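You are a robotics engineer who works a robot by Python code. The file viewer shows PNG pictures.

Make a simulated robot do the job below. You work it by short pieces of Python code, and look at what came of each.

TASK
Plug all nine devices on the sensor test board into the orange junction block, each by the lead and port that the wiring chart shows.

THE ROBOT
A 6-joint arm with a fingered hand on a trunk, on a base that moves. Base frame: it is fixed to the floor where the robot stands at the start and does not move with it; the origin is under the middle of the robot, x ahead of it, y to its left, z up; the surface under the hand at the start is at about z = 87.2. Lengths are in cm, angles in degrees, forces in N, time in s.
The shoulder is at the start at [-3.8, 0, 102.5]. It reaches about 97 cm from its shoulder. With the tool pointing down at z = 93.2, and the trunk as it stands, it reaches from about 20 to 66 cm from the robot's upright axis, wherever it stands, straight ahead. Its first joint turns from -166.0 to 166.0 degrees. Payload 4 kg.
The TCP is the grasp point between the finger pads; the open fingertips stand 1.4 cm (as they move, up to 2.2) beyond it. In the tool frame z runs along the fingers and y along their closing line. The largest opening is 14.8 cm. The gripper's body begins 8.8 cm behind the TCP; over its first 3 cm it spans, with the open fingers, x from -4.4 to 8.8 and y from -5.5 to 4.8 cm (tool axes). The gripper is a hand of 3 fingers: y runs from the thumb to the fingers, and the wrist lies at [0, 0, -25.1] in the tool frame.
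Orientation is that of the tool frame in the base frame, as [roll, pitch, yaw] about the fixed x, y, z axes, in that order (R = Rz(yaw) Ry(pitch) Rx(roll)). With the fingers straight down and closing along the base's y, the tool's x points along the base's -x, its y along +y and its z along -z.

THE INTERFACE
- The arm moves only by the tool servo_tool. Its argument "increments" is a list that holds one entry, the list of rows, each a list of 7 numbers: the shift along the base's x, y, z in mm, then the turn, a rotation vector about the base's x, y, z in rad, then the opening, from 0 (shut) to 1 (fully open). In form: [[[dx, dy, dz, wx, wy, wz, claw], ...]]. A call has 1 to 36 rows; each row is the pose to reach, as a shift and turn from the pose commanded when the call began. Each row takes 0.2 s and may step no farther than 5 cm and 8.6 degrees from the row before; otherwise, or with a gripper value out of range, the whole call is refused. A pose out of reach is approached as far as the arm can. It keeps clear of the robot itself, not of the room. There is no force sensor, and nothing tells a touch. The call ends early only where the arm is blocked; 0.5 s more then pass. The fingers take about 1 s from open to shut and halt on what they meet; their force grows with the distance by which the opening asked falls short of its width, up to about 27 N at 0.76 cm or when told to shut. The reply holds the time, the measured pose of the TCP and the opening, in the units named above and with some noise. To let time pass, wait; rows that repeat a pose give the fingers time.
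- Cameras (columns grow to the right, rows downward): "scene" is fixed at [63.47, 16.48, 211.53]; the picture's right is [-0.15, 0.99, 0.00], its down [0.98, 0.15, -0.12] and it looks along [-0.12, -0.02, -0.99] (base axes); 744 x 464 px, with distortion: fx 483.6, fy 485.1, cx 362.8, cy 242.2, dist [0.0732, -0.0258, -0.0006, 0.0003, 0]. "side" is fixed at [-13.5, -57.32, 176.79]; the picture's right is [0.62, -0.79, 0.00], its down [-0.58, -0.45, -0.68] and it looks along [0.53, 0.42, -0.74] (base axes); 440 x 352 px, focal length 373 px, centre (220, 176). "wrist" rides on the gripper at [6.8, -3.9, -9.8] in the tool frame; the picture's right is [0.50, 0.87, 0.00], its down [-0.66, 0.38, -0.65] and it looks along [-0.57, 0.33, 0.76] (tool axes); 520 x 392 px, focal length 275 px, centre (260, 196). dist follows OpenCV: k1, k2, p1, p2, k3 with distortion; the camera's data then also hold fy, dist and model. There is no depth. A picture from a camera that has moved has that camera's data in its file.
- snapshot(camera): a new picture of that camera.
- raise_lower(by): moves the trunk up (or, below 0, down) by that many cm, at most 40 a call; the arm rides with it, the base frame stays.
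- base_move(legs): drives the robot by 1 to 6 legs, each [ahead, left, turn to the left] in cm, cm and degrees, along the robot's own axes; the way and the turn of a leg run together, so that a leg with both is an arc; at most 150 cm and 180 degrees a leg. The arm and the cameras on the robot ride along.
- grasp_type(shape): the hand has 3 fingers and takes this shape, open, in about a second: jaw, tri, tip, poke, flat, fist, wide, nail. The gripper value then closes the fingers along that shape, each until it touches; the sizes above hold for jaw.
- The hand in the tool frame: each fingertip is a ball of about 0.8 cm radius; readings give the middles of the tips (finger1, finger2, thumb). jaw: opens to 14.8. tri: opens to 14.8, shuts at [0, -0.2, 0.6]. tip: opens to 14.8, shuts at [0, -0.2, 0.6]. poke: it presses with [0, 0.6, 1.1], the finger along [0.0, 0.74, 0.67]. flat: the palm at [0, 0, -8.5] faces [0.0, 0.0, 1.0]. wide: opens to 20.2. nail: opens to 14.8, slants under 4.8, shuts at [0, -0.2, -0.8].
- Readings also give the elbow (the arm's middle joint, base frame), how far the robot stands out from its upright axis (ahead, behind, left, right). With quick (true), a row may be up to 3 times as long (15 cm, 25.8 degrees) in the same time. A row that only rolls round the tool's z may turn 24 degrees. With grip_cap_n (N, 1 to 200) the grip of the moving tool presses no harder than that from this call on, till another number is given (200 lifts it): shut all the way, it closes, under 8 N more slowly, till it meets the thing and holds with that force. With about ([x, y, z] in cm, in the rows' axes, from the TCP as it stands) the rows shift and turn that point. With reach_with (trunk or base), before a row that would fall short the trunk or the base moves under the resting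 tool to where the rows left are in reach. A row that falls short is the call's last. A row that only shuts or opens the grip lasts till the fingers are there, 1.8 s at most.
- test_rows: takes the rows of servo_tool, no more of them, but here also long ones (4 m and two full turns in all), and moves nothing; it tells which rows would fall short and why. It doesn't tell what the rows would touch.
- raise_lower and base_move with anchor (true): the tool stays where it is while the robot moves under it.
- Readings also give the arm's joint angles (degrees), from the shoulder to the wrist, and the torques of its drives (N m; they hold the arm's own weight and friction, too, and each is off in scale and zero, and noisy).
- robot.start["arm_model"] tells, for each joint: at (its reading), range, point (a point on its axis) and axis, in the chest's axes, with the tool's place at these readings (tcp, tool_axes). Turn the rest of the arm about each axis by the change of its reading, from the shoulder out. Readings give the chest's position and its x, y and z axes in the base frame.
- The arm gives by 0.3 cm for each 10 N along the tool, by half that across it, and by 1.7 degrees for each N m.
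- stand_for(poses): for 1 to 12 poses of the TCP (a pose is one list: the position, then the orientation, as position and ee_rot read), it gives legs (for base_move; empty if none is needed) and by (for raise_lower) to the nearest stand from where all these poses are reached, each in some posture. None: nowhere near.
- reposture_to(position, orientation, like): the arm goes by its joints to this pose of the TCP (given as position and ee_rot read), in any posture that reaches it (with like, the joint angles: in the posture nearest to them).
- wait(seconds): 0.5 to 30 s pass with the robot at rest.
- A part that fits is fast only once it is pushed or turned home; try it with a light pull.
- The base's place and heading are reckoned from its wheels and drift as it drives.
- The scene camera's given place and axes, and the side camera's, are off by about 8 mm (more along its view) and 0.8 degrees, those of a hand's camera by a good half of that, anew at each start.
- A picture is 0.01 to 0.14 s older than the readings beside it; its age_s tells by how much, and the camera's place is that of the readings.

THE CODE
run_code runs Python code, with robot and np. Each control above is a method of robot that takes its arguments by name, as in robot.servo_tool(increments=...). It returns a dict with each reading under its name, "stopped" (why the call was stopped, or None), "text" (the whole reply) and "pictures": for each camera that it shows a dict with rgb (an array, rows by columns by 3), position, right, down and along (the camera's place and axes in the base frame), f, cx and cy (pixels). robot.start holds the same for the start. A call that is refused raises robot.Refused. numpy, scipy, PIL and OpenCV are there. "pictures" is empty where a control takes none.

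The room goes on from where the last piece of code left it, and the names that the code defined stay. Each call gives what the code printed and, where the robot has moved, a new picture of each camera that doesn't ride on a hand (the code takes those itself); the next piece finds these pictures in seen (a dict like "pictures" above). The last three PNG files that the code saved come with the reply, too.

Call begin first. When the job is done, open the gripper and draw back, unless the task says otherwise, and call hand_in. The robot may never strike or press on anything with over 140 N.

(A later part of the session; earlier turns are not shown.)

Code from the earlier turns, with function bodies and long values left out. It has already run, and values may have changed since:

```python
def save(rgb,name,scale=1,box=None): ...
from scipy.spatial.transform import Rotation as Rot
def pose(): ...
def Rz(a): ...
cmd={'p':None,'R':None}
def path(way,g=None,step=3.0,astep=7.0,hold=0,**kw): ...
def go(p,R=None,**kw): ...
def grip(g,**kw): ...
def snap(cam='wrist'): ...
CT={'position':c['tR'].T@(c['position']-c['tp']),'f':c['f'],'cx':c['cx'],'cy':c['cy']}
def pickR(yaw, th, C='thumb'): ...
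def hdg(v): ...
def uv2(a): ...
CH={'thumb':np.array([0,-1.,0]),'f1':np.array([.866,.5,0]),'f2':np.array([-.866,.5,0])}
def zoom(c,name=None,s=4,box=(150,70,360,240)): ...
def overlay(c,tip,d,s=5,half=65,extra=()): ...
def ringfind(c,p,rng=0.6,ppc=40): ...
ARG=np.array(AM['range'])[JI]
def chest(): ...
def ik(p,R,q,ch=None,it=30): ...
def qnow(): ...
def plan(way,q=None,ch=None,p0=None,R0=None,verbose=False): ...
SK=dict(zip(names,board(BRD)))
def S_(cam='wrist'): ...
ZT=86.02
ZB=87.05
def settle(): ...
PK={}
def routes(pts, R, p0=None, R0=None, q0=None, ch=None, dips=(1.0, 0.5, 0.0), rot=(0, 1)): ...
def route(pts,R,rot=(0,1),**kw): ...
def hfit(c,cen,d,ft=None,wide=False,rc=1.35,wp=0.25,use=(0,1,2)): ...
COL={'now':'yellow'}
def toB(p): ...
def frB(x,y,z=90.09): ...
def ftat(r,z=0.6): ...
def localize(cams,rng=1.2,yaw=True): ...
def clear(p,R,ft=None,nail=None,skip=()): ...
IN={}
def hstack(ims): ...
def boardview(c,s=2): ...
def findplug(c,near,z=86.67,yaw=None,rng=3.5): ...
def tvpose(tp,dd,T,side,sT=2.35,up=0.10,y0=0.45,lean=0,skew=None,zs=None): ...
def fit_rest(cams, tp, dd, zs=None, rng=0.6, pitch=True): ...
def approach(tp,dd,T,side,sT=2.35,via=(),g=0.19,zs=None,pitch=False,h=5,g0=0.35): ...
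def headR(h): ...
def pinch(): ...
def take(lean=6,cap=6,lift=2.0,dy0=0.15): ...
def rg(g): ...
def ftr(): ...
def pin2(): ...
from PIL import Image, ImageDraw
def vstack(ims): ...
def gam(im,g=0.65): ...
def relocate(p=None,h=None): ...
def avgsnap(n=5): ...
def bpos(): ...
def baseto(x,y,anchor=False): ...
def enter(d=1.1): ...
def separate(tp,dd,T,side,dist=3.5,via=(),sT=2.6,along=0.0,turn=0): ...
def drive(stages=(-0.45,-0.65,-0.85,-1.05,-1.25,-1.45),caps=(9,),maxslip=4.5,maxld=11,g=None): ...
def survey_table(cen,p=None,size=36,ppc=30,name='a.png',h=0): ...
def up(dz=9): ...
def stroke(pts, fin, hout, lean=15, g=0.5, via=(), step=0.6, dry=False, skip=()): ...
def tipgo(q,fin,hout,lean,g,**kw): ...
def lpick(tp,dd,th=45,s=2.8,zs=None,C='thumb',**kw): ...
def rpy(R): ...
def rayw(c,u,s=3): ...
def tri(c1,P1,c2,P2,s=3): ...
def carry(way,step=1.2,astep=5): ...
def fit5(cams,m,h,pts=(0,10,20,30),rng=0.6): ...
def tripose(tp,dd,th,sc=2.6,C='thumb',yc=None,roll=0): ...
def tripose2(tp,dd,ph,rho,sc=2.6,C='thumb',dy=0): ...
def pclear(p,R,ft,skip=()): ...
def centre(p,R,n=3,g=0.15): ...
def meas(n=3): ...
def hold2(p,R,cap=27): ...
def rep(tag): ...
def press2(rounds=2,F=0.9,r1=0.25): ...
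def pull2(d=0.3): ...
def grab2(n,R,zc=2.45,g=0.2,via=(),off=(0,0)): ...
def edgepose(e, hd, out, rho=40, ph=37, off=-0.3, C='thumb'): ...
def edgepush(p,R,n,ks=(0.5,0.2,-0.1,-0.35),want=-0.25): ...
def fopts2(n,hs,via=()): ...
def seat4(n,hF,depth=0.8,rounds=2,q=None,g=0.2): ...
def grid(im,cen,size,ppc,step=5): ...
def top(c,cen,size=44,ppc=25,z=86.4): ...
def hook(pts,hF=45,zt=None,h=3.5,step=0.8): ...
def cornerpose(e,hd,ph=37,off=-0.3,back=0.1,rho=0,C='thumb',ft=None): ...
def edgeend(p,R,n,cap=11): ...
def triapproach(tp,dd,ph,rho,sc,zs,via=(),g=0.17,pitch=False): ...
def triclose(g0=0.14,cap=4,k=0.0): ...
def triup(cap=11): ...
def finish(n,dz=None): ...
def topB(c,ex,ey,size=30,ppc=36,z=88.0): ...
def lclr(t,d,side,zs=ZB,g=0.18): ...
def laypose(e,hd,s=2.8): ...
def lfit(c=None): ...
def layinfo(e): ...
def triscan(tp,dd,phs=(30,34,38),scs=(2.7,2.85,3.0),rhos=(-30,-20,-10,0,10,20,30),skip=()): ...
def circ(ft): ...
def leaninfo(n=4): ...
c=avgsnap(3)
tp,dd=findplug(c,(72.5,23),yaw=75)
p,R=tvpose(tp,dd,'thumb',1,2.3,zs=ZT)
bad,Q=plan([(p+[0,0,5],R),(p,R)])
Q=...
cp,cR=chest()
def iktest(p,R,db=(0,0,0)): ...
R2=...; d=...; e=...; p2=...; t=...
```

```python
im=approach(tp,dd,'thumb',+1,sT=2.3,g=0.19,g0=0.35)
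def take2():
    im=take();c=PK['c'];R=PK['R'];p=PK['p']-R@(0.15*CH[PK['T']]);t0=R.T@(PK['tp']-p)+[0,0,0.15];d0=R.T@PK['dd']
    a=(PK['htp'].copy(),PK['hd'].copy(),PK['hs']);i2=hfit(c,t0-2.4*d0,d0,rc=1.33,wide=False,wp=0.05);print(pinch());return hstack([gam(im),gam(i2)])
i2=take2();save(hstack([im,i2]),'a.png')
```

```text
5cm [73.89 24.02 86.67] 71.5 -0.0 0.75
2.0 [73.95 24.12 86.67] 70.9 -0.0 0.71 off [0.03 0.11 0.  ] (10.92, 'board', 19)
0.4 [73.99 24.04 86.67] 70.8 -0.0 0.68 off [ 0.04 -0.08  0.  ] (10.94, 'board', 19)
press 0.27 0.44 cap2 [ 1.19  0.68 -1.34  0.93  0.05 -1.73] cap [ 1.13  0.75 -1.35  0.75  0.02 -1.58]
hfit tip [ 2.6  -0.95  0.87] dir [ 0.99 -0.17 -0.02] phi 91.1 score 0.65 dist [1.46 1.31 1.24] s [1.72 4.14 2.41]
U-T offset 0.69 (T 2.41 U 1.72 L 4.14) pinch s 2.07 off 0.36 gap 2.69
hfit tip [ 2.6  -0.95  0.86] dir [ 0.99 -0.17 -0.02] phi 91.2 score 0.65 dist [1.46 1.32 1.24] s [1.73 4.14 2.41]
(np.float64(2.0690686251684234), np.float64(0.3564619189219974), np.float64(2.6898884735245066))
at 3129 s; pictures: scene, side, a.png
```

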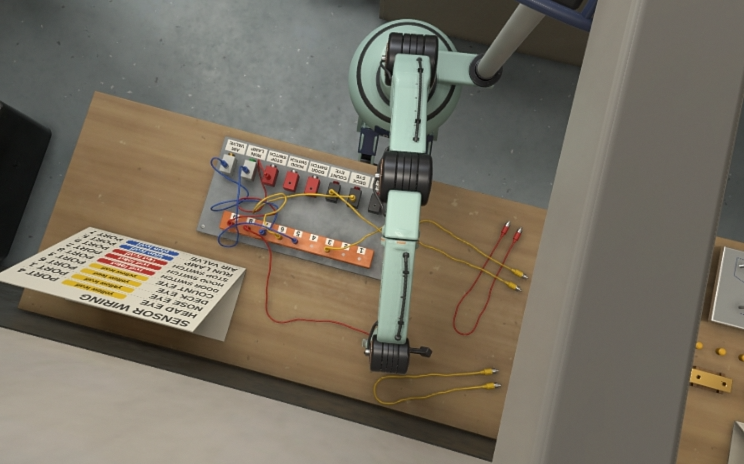

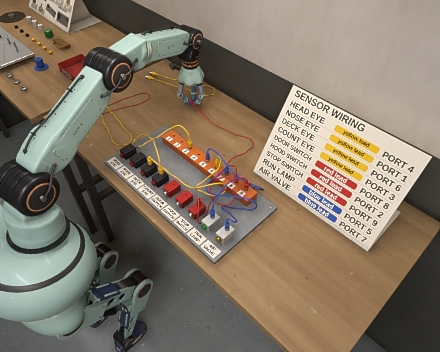

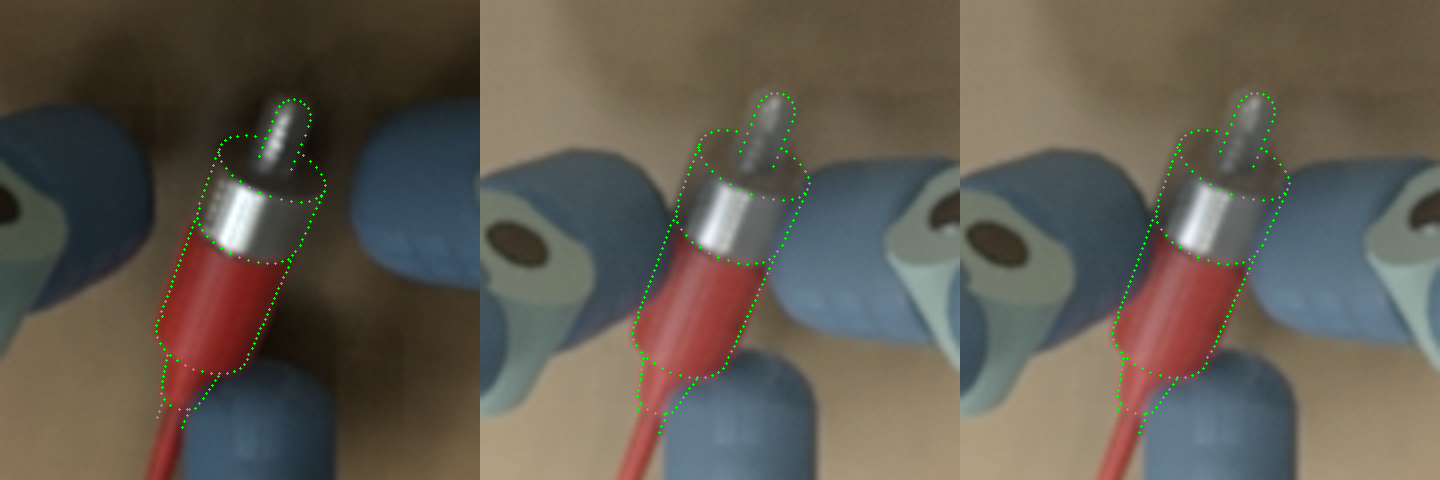

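```python
def lway(pts):
    # (x,y,z of the plug's middle, heading)
    out=[]
    for x,y,z,h in pts:
        R=headR(h);out.append((np.array([x,y,z],float)-R@(PK['htp']-2.5*PK['hd']),R))
    return out
def lcarry(pts,step=1.0,astep=5):
    way=lway(pts);bad,Q=plan(way);print(bad,Q[-1].round(),[clear(*w,skip=('table',))[:2] for w in way])
    if bad: raise RuntimeError(bad)
    ims=[]
    for w in way:
        path([w],step=step,astep=astep);c=S_();i=lfit(c);ims.append(hstack([Image.fromarray(np.asarray(i)).resize((392,392)),c['rgb']]))
        if PK['hs']<0.4: print('LOST?');break
    return vstack(ims[-2:])
im=lcarry([(72.8,25,88.3,105),(70.5,27.5,88.5,145),(66.5,27.5,89,185),(62,23.5,90.5,212)]);save(im,'a.png')
```

```text
None [  -5.   24.   87.   -1.   59. -108.] [(11.19, 'board'), (10.49, 'board'), (8.65, 'board'), (4.4, 'board')]
hfit tip [ 2.4  -0.83  1.27] dir [ 0.99 -0.16  0.02] phi 88.9 score 0.67 dist [1.52 1.22 1.42] s [1.51 3.93 2.22]
hfit tip [ 2.57 -1.01  0.82] dir [ 0.98 -0.19 -0.05] phi 93.1 score 0.65 dist [1.49 1.32 1.24] s [1.73 4.13 2.36]
hfit tip [ 2.49 -0.91  1.15] dir [ 0.99 -0.17  0.  ] phi 89.7 score 0.68 dist [1.51 1.27 1.35] s [1.62 4.03 2.29]
hfit tip [ 2.55 -0.95  1.04] dir [ 0.98 -0.18  0.01] phi 89.4 score 0.69 dist [1.49 1.29 1.28] s [1.7  4.11 2.36]
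at 3137 s; pictures: scene, side, a.png
```

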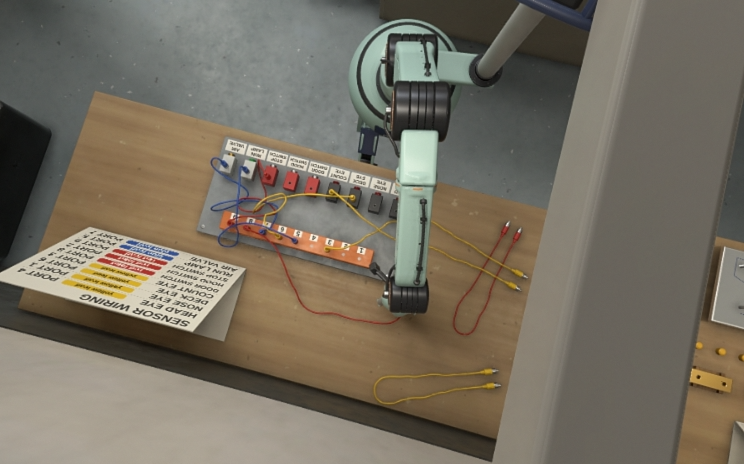

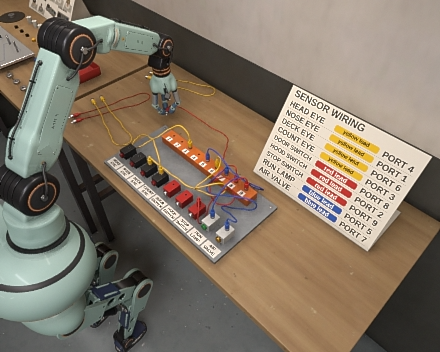

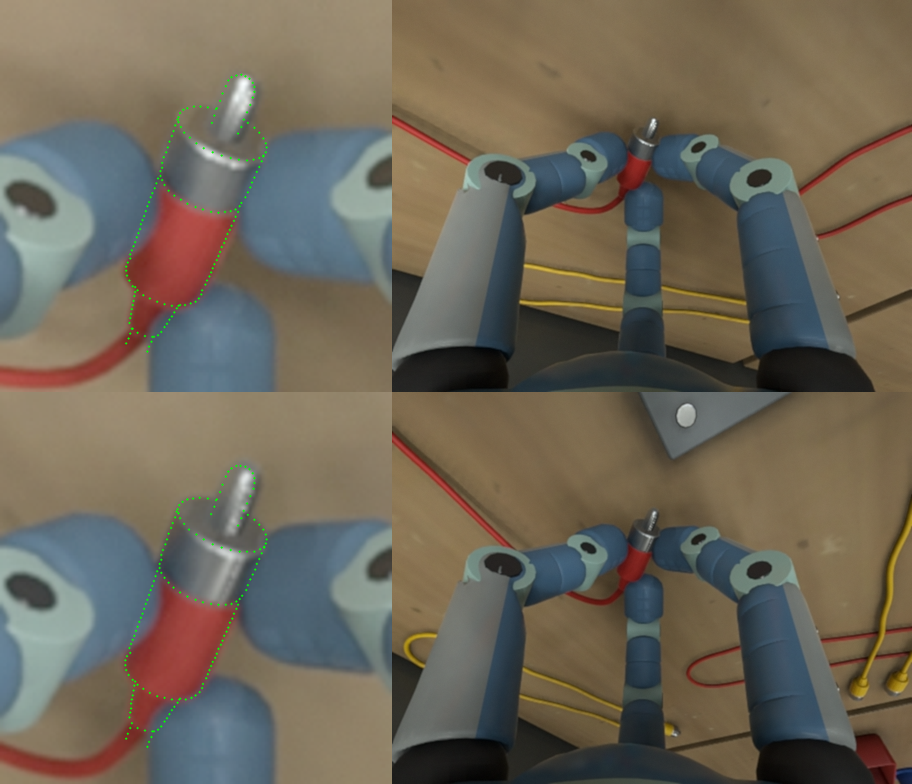

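```python
eB=frB(1.5,19.9)
im=lcarry([(58,19.3,92,208),(eB[0]-0.2,eB[1]-0.2,92.3,198)]);sc=snap('scene');save(im,'a.png');save(top(sc,(62,8),size=50,ppc=18),'b.png')
```

```text
None [   4.   13.  101.    1.   55. -103.] [(3.69, 'block'), (1.87, 'block')]
hfit tip [ 2.55 -0.98  1.02] dir [ 0.98 -0.18  0.  ] phi 89.9 score 0.68 dist [1.5  1.29 1.29] s [1.71 4.12 2.35]
hfit tip [ 2.66 -1.04  0.82] dir [ 0.98 -0.19 -0.03] phi 91.6 score 0.75 dist [1.49 1.38 1.21] s [1.82 4.23 2.45]
at 3140 s; pictures: scene, side, a.png, b.png
```

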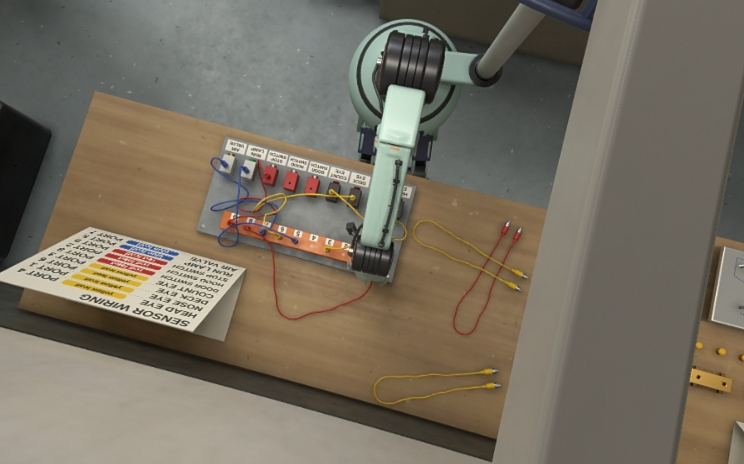

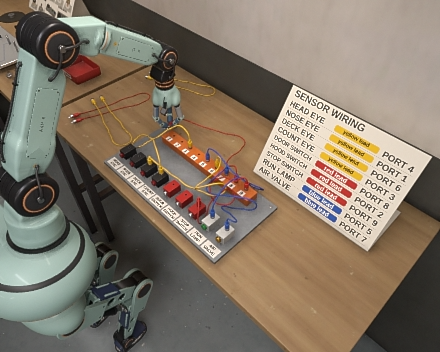

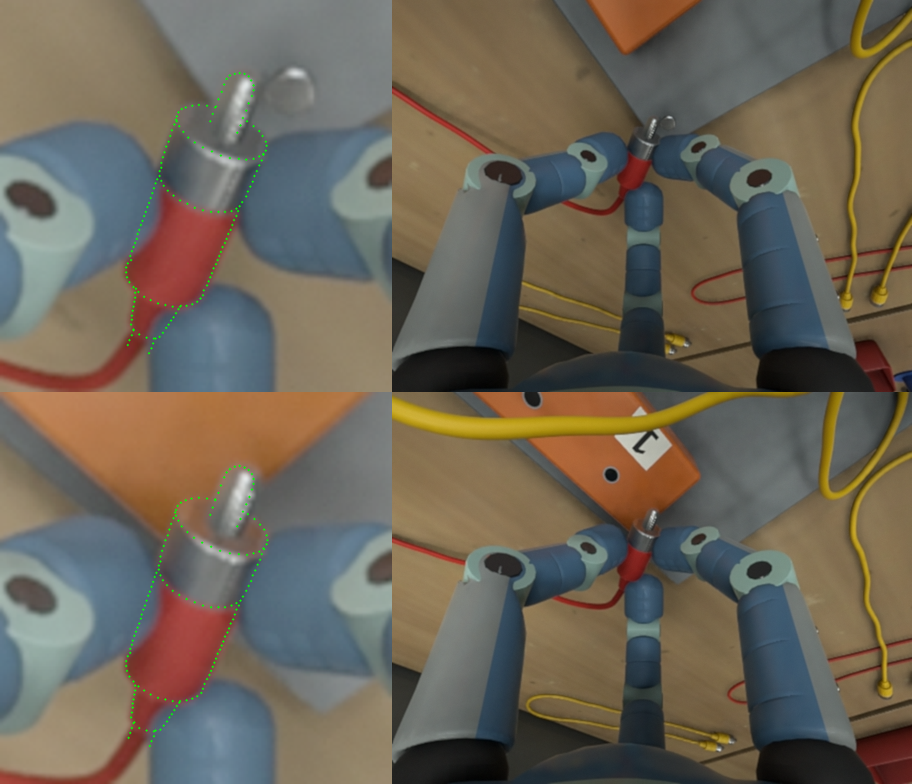

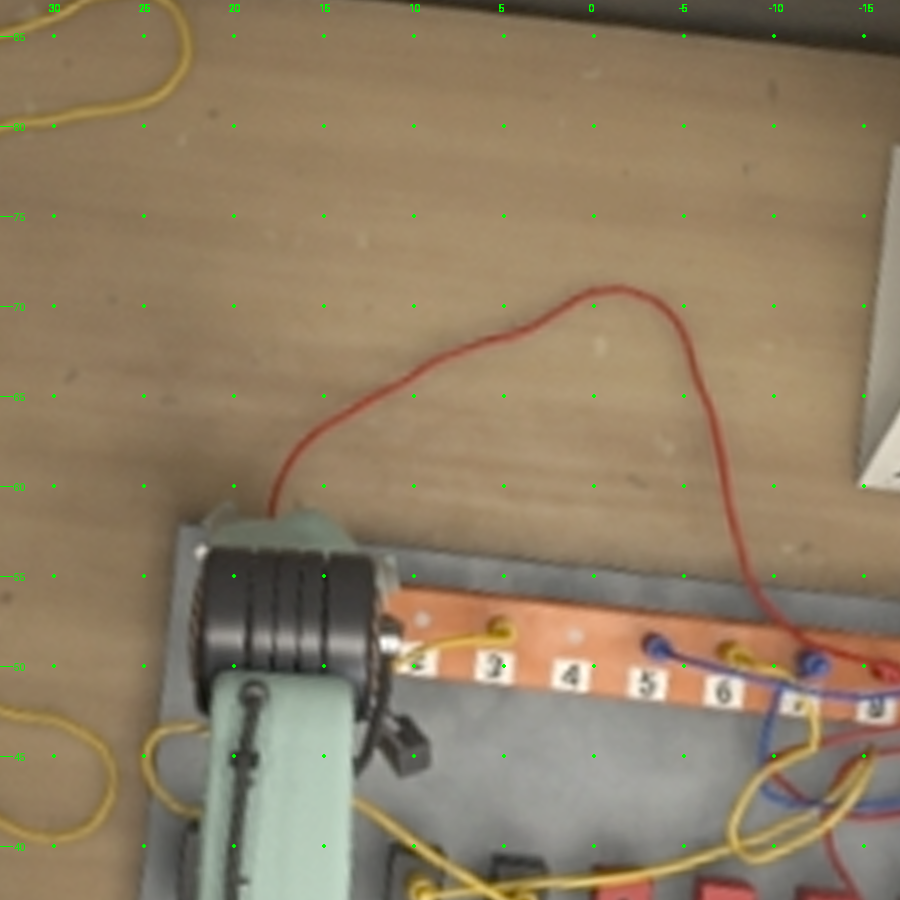

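```python
eH=frB(-12.8,21.3);print(eH)
def cscan(e,hs,lats=(0,),s0=2.8,ph=36,sc=2.95,rhos=range(-30,31,5)):
    for h in hs:
        for lat in lats:
            d=uv2(h);t=e+s0*d-lat*np.cross([0,0,1.],d);t[2]=e[2]+0.66
            b=max((min(clear(*tripose2(t,d,ph,r,sc),ftat(1.35))[0],clear(*tripose2(t,d,ph,r,sc),ftat(rg(0.15)))[0]),r) for r in rhos)
            p2,R2=tripose2(t,d,ph,b[1],sc);print(h,lat,b,clear(p2,R2,ftat(rg(0.15))),iktest(p2,R2)[0])
cscan(eH,(130,140,150,160,170),lats=(0,0.3))
```

```text
[41.45 19.44 90.09]
130 0 (0.09, 20) (0.1, 'NOSE', 8) [14. 31. 95. 20. 98. 37.]
130 0.3 (0.24, 25) (0.34, 'NOSE', 8) [ 13.  33.  93.  18. 100.  42.]
140 0 (-0.01, 20) (0.1, 'NOSE', 8) [ 10.  33.  92.  14. 100.  34.]
140 0.3 (0.14, 20) (0.14, 'NOSE', 8) [ 10.  33.  92.  14. 100.  34.]
150 0 (-0.0, -30) (-0.0, 'NOSE', 8) [ 19.  31.  99.  28.  96. -19.]
150 0.3 (0.0, 15) (0.11, 'NOSE', 8) [  7.  33.  91.  11. 100.  26.]
160 0 (0.14, -25) (0.27, 'NOSE', 8) [ 14.  32.  95.  20.  98. -17.]
160 0.3 (-0.01, -15) (0.21, 'HEAD', 0) [12. 31. 94. 17. 98. -7.]
170 0 (0.06, -30) (0.26, 'HEAD', 0) [ 12.  34.  92.  17. 102. -25.]
170 0.3 (-0.07, -20) (0.02, 'HEAD', 0) [  9.  33.  92.  13. 100. -15.]
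at 3140 s; pictures: none, as the robot has not moved
```

```python
im=lcarry([(54.5,17.5,94.5,175),(48,19.8,94.5,158),(eH[0]+0.1,eH[1],92.6,152)]);sc=snap('scene');save(im,'a.png');save(top(sc,(55,8),size=50,ppc=18),'b.png')
```

```text
None [  0.  -5. 126.   0.  47. -52.] [(3.95, 'block'), (5.11, 'block'), (2.07, 'HEAD')]
hfit tip [ 2.49 -0.95  1.16] dir [ 0.98 -0.18  0.01] phi 89.7 score 0.68 dist [1.53 1.27 1.35] s [1.65 4.06 2.29]
hfit tip [ 2.51 -0.99  1.16] dir [ 0.98 -0.19  0.02] phi 88.7 score 0.73 dist [1.53 1.28 1.32] s [1.7  4.1  2.31]
hfit tip [ 2.53 -1.    1.15] dir [ 0.98 -0.2   0.02] phi 89.0 score 0.76 dist [1.53 1.29 1.32] s [1.72 4.12 2.32]
at 3145 s; pictures: scene, side, a.png, b.png
```

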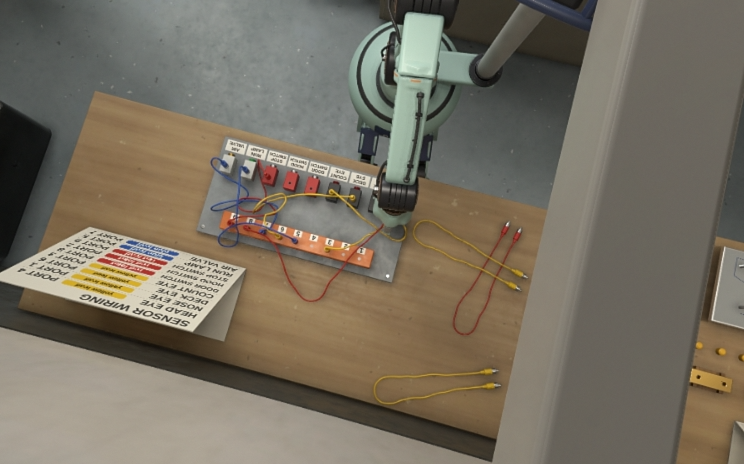

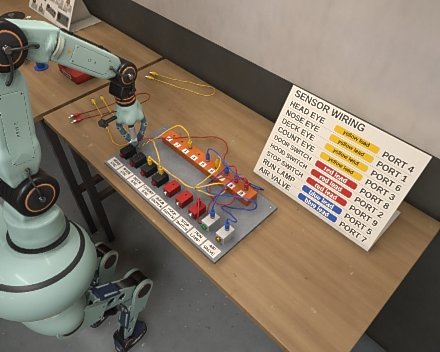

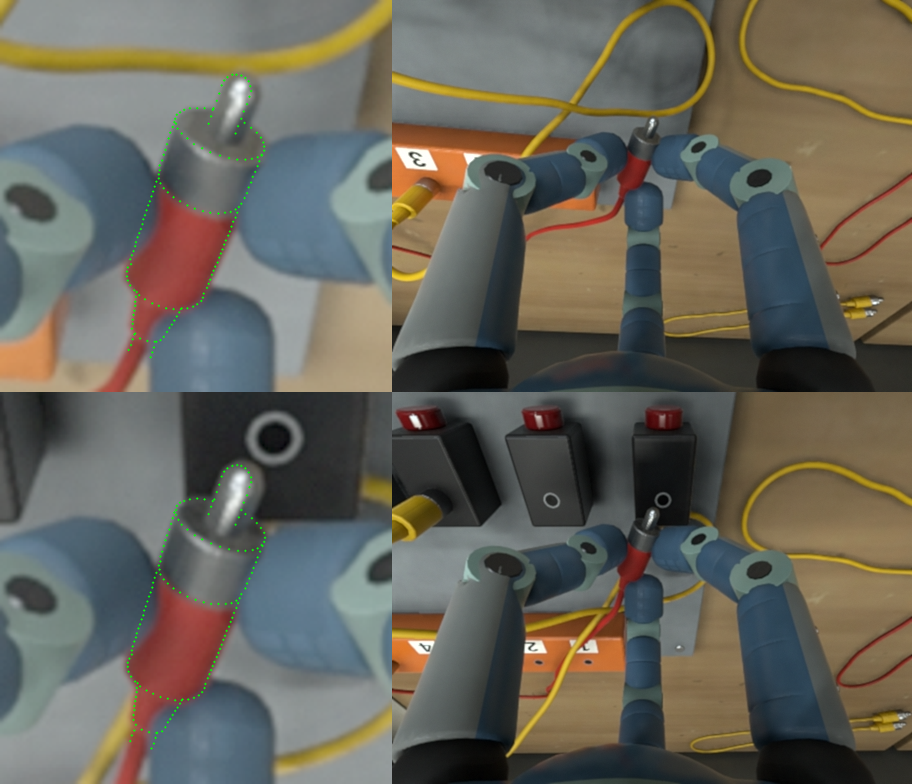

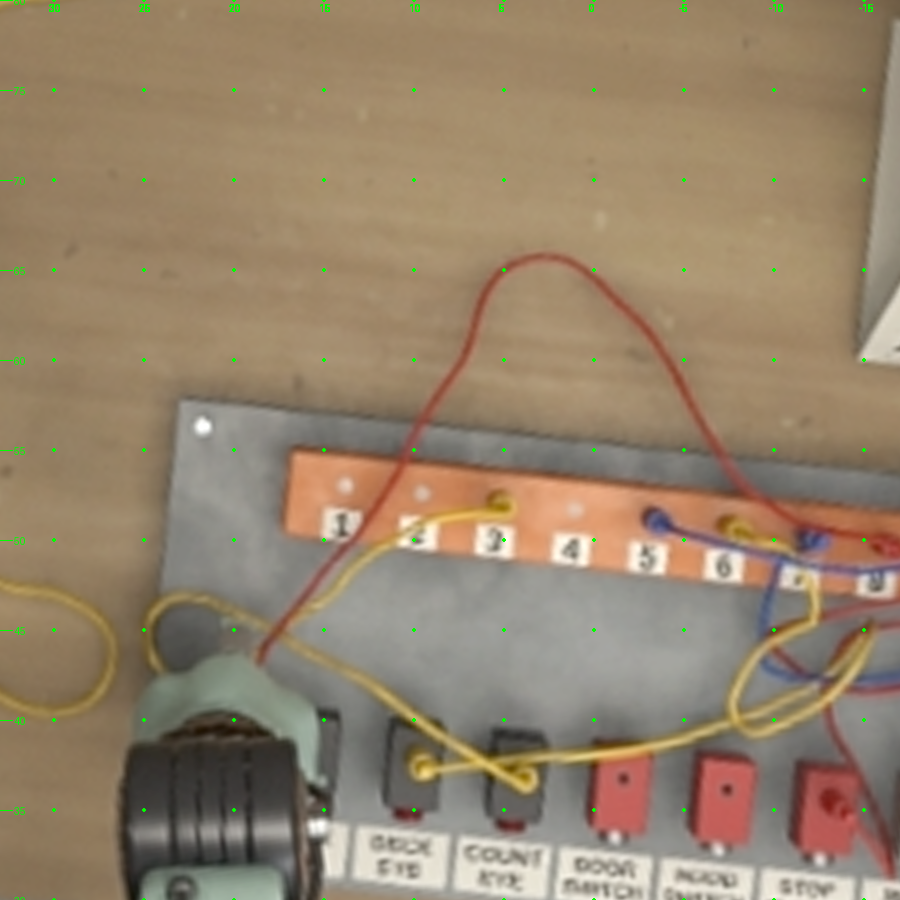

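```python
def lay(eb,hd,s=2.8,lat=0.0,z=90.09,loc=True):
    c=avgsnap(3)
    if loc: localize([c],0.7,yaw=False)
    ts=[];ds=[]
    for i in range(3): lfit();ts.append(PK['htp']);ds.append(PK['hd'])
    t=np.mean(ts,0);d=np.mean(ds,0);d/=np.linalg.norm(d)
    # slide along the camera ray to the height that the finger gap allows
    m=t-2.4*d;v=m-CT['position'];t=t+v*(0.92-m[2])/v[2]*0.7;PK.update(htp=t,hd=d)
    e=frB(eb[0],eb[1],z);e2=e-lat*np.cross([0,0,1.],uv2(hd));p,R=laypose(e2,hd,s);print(p,clear(p,R))
    go(p+[0,0,0.7],R,step=0.5,astep=3,hold=1);go(p+[0,0,0.35],R,step=0.2,hold=2);er,c=layinfo(e)
    p2=p-np.array([er[0],er[1],0])*0.8
    if np.linalg.norm(er[:2])>0.1: go(p2+[0,0,0.35],R,step=0.2,hold=1)
    else: p2=p
    go(p2-[0,0,0.12],R,step=0.2,hold=2);er,c=layinfo(e);IN['e']=e;return boardview(c,2)
def layopen(gs=(0.12,0.17,0.23,0.28)):
    ims=[];e=IN['e']
    for g in gs:
        grip(g);c=S_();ims.append(gam(zoom(c,s=3,box=(190,100,320,230))))
    R=pose()[1];t=pose()[0]+R@PK['htp'];d=R@PK['hd']
    tp,dd,s=fit_rest([c],t,d,e[2],0.9,False);v=e-tp;print(toB(tp),round(hdg(dd),1),round(s,2),'corner s %.2f lat %.2f'%(-(v@dd),np.cross(dd,v)[2]))
    return tp,dd,vstack([hstack(ims),hstack([overlay(c,tp,dd,s=4,half=60),c['rgb']])])
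im=lay((-12.8,21.3),142,2.8,0.2);save(im,'a.png')
```

```text
board shift [-0.   -0.15] yaw 0.00 n 4 res med 0.04 max 0.90
hfit tip [ 2.56 -1.01  1.09] dir [ 0.98 -0.2   0.01] phi 89.3 score 0.76 dist [1.52 1.31 1.3 ] s [1.75 4.15 2.35]
hfit tip [ 2.56 -1.02  1.08] dir [ 0.98 -0.2   0.01] phi 89.4 score 0.75 dist [1.52 1.31 1.29] s [1.75 4.15 2.36]
hfit tip [ 2.56 -1.01  1.08] dir [ 0.98 -0.2   0.01] phi 89.4 score 0.76 dist [1.52 1.31 1.29] s [1.75 4.15 2.36]
[41.85 19.86 91.72] (0.3, 'HEAD', 0)
err [0.04 0.03 0.08] corner at s 2.78 lateral 0.25 (left +) axis z 91.19
err [-0.05 -0.01  0.05] corner at s 2.83 lateral 0.16 (left +) axis z 90.69
at 3149 s; pictures: scene, side, a.png
```

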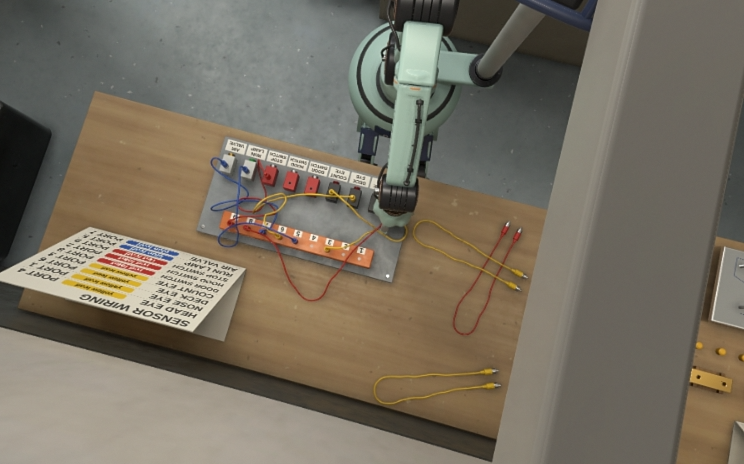

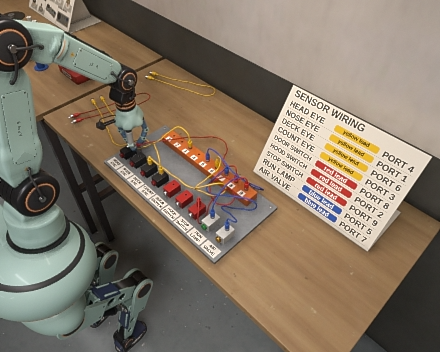

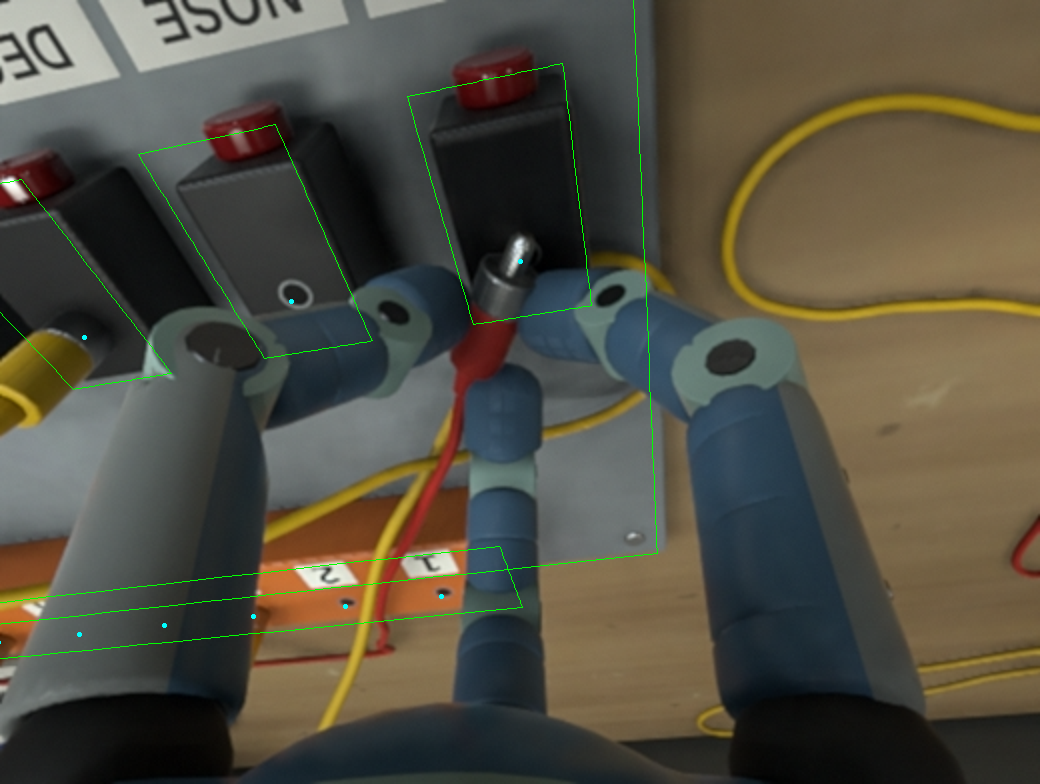

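```python
tp,dd,im=layopen();save(im,'a.png')
```

```text
[-15.17  22.46  90.75] 149.4 0.76 corner s 2.63 lat 0.20
at 3153 s; pictures: scene, side, a.png
```

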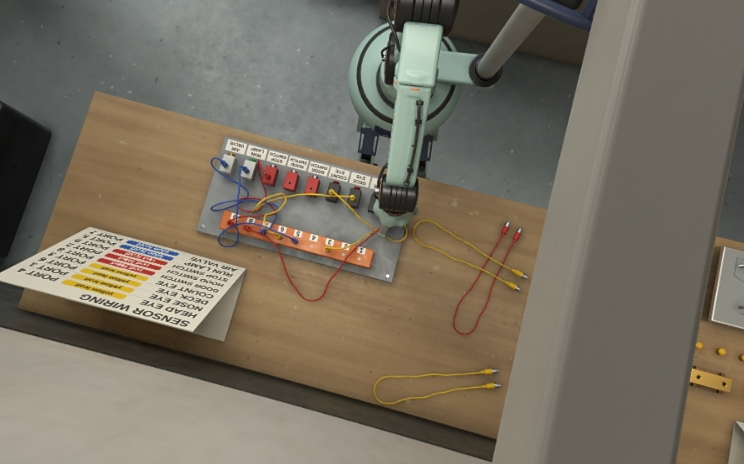

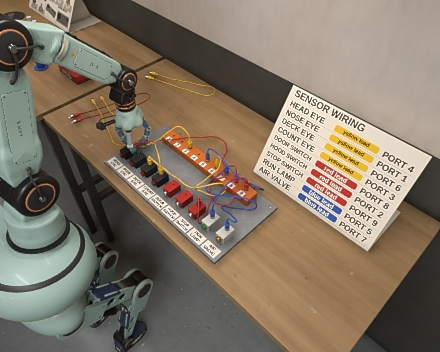

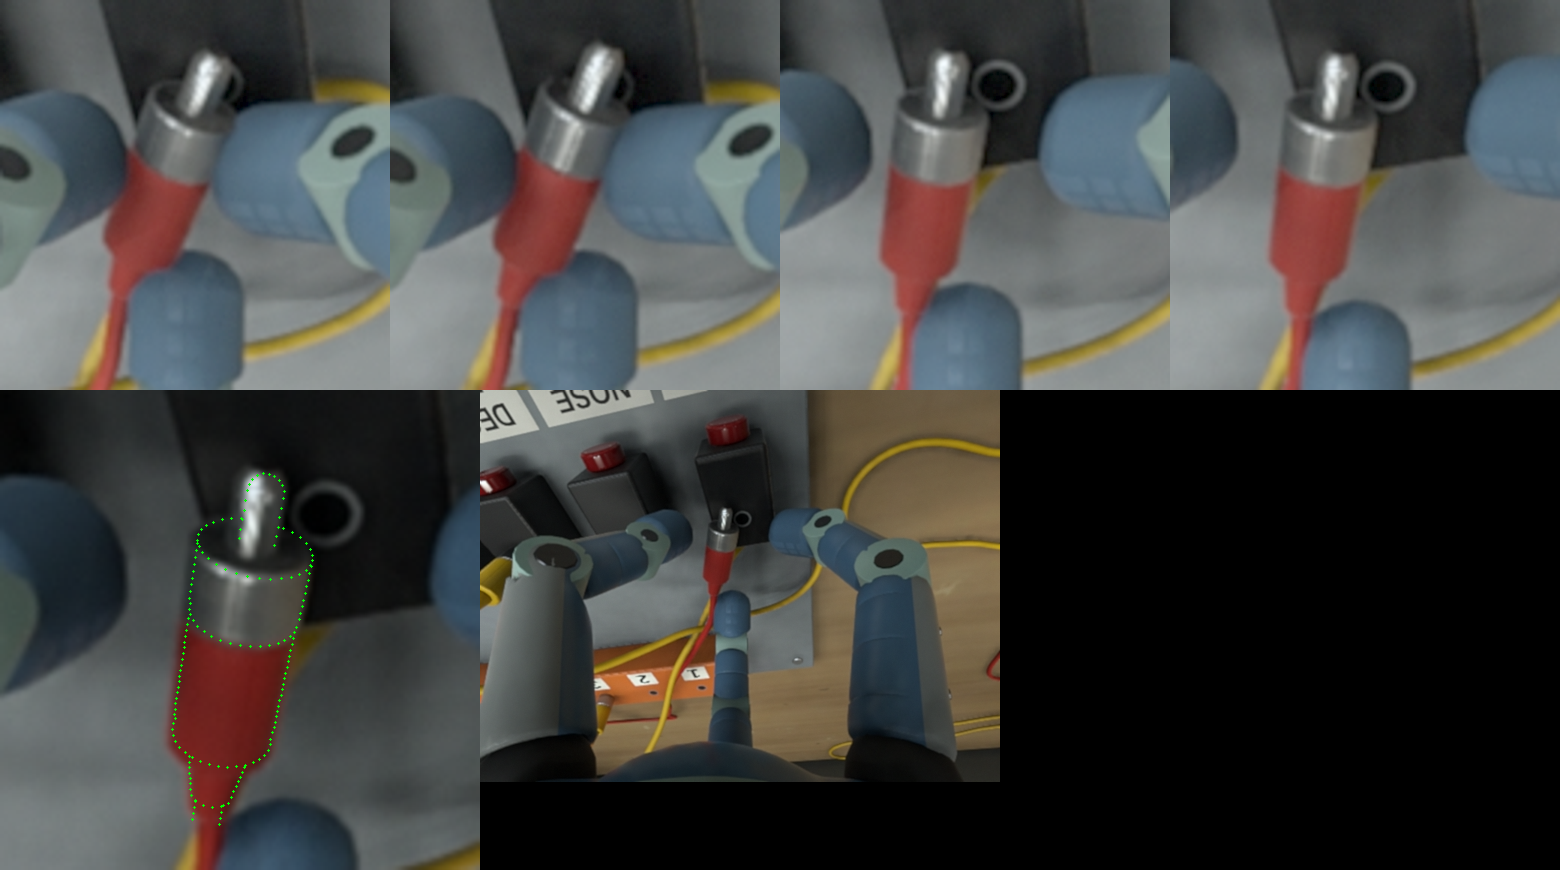

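```python
c1=avgsnap(3);go(cmd['p']+[0,0,3.5],step=1,hold=1);go(cmd['p']+[0,0,1],Rz(35)@cmd['R'],g=0.45,hold=1);settle();c2=avgsnap(3);localize([c2],0.7,yaw=False)
t5,d5=fit5([c1,c2],tp-2.7*dd,hdg(dd),pts=(-10,-5,0,5));print(toB(t5))
for k in (c1,c2):
    t_,d_,s=fit_rest([k],t5,d5,90.09,0.6,False);print(toB(t_),hdg(d_),s)
tp,dd=t_,d_
triscan(tp,dd,phs=(36,),scs=(2.8,2.95))
save(hstack([overlay(c1,t5,d5,s=4,half=60),overlay(c2,t5,d5,s=4,half=60),overlay(c2,tp,dd,s=4,half=60),c2['rgb']]),'a.png')
```

```text
board shift [0.14 0.08] yaw 0.00 n 4 res med 0.06 max 0.68
fit5 [39.22 20.79 90.79] hdg 149.8 pitch 3.4 sc 0.83 mid z 90.95
[-15.36  22.35  90.79]
[-15.3   22.36  90.75] 149.44893130922202 0.7570758624020826
[-15.31  22.36  90.75] 150.56762818289548 0.8394772355931699
36 2.8 [(-30, -0.06), (-20, -0.15), (-10, -0.31), (0, -0.37), (10, -0.16), (20, -0.17), (30, -0.23)]
36 2.95 [(-30, 0.01), (-20, -0.07), (-10, -0.21), (0, -0.26), (10, -0.08), (20, -0.03), (30, -0.09)]
at 3156 s; pictures: scene, side, a.png
```

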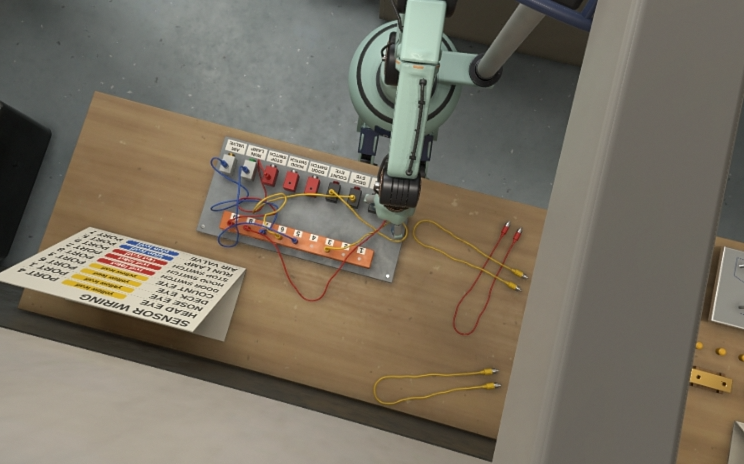

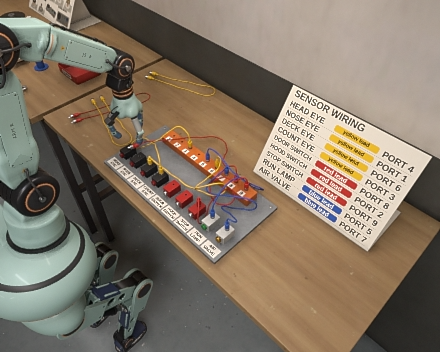

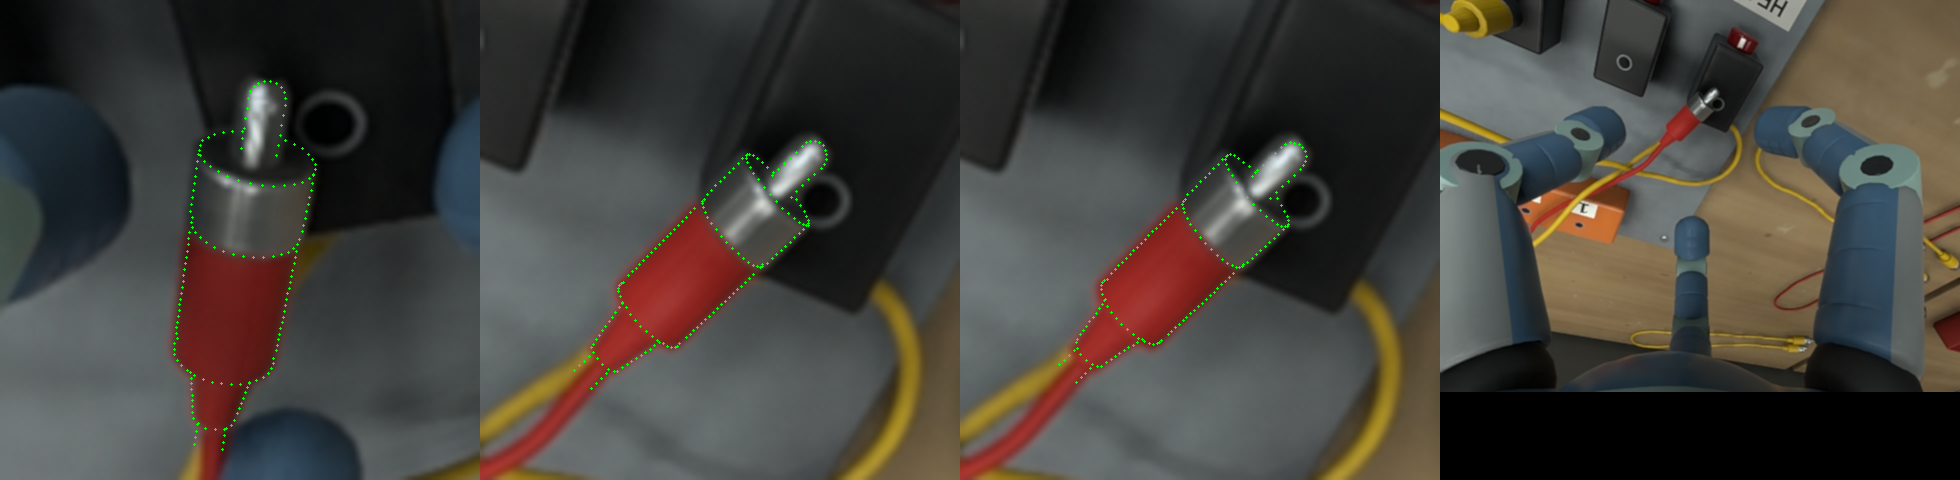

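```python
p,R=tripose2(tp,dd,36,17,2.9);via=[cmd['p']+[0,0,3]]
w,Q,d=routes(via+[p+[0,0,4]],R);print(d,Q[-1] if w else Q)
im=triapproach(tp,dd,36,17,2.9,90.09,via);save(im,'a.png')
```

```text
-113.71099038763708 [  6.85  29.61  89.39   9.44 105.58  27.92]
4 [38.92 20.8  90.75] 149.6 -0.0 0.54 off [-0.36 -0.04  0.  ] (-0.1, 'HEAD', 0) (-0.4, 'HEAD', 0)
1.8 [38.8  20.6  90.75] 148.8 -0.0 0.68 off [-0.14 -0.24  0.  ] (-0.19, 'HEAD', 0) (-0.5, 'HEAD', 0)
0.8 [38.96 20.73 90.75] 148.4 -0.0 0.69 off [0.14 0.11 0.  ] (-0.06, 'HEAD', 0) (-0.37, 'HEAD', 0)
at 3167 s; pictures: scene, side, a.png
```

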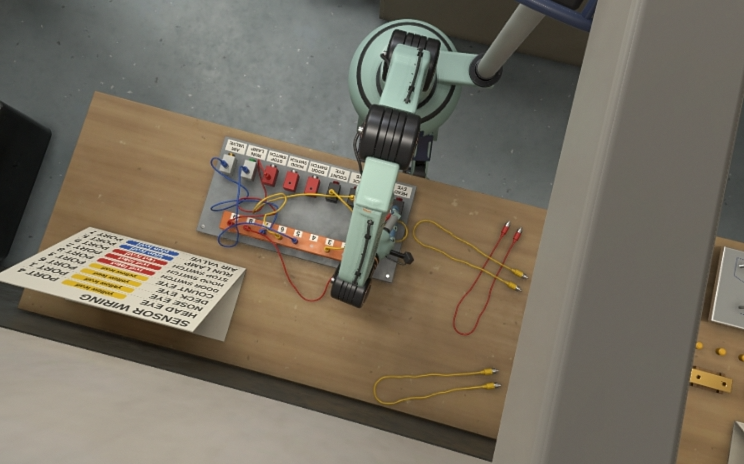

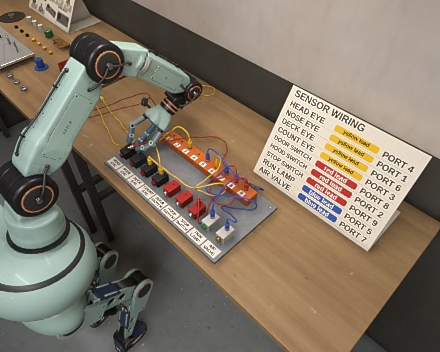

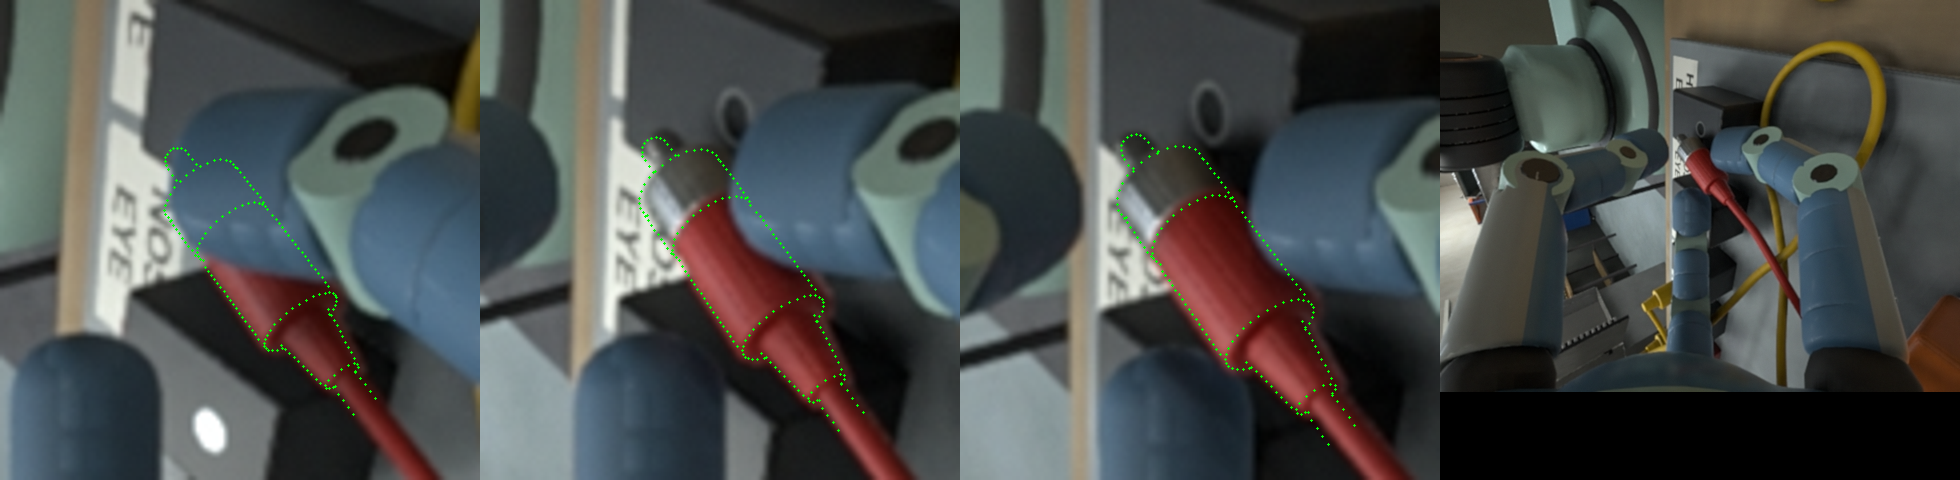

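```python
c3=avgsnap(3);t6,d6=fit5([c1,c2,c3],t5-2.7*d5,hdg(d5),pts=(0,5),rng=0.3);t7,d7=fit5([c3],t5-2.7*d5,hdg(d5),pts=(0,5),rng=0.3)
print(t5,t6,t7,PK['tp']);q,s=ringfind(c3,SK['HEAD'],0.6);print(q-SK['HEAD'],s)
save(hstack([overlay(c3,t,d,s=4,half=60) for t,d in ((t5,d5),(t6,d6),(t7,d7))]),'a.png')
```

```text
fit5 [39.2  20.79 90.88] hdg 150.0 pitch 1.5 sc 0.79 mid z 90.95
fit5 [39.77 20.93 91.22] hdg 151.9 pitch 2.6 sc 0.74 mid z 91.35
[39.22 20.79 90.79] [39.2  20.79 90.88] [39.77 20.93 91.22] [38.96 20.73 90.75]
[-0.37  0.08  0.  ] 1.352503776550293
at 3167 s; pictures: a.png
```

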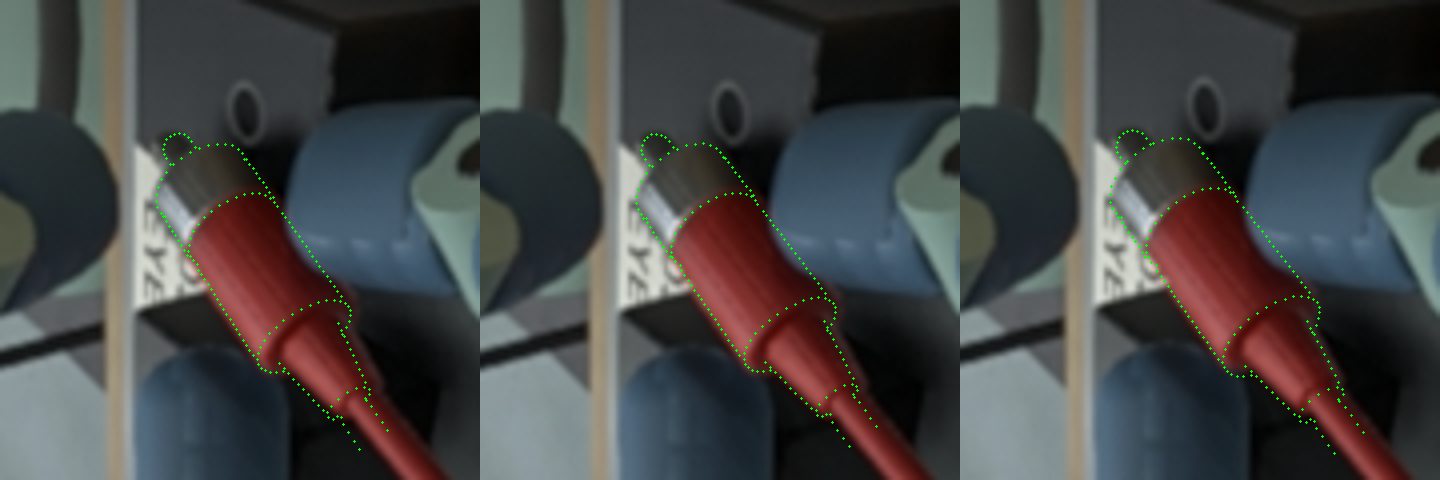

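```python
p,R=tripose2(t6,d6,36,17,2.9);print(p-PK['p']);PK.update(tp=t6,dd=d6,p=p,R=R)
go(p+0.9*PK['n'],R,step=0.3,hold=1)
im=triclose();save(im,'a.png');print(pin2(),ftr())
```

```text
[0.27 0.15 0.21]
load [-0.1  0.1] err [-0.01  0.1   0.12]
fit [ 0.11 -1.41  2.64] s 2.85 off -0.65 skew -3 gap 2.50 F 1.24 phi 35 sc 0.61 [1.67 1.22 1.39]
[[1.42, 0.87, 0.75], [-1.06, 0.61, 0.58], [-0.03, -1.39, 0.47]]
s 2.85 off -0.65 skew -3 gap 2.50 F 1.24 phi 35 [1.67 1.22 1.39]
at 3171 s; pictures: scene, side, a.png
```

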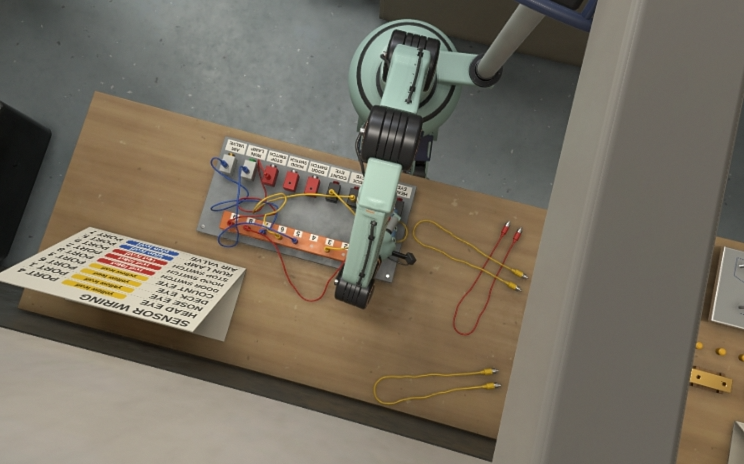

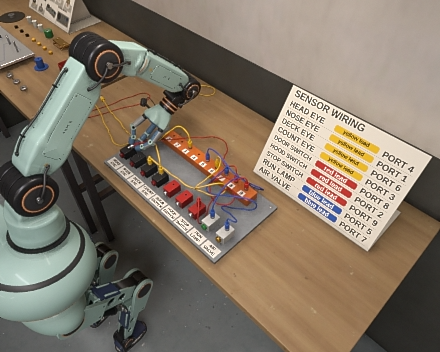

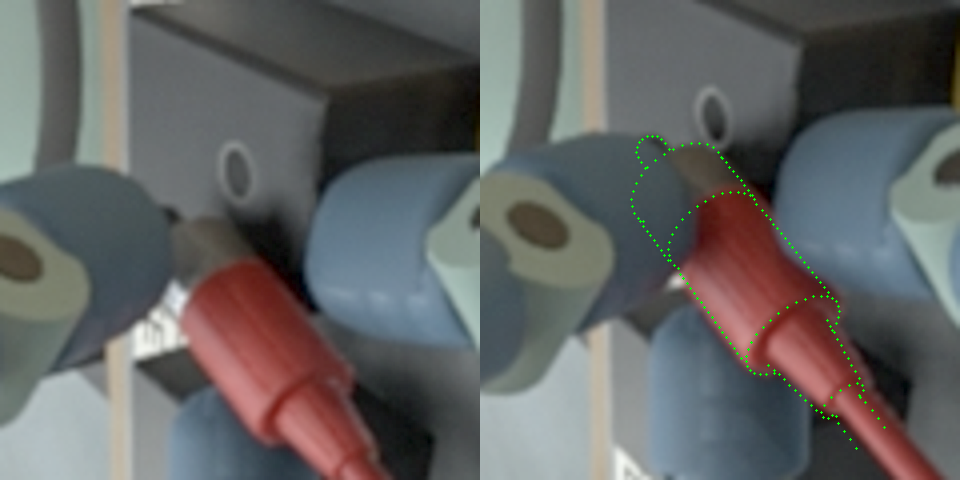

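```python
im=triup(cap=8);save(im,'a.png');print(pin2(),ftr())
```

```text
fit [ 0.15 -1.17  3.01] s 2.90 off -0.47 skew 0 gap 2.44 F 1.23 phi 28 sc 0.64 [1.49 1.23 1.19]
fit [ 0.09 -1.08  3.03] s 2.83 off -0.43 skew -2 gap 2.45 F 1.23 phi 26 sc 0.64 [1.49 1.16 1.19]
[[1.31, 0.71, 0.73], [-1.11, 0.35, 0.59], [0.01, -1.19, 0.45]]
s 2.83 off -0.43 skew -2 gap 2.45 F 1.23 phi 26 [1.49 1.16 1.19]
at 3174 s; pictures: scene, side, a.png
```

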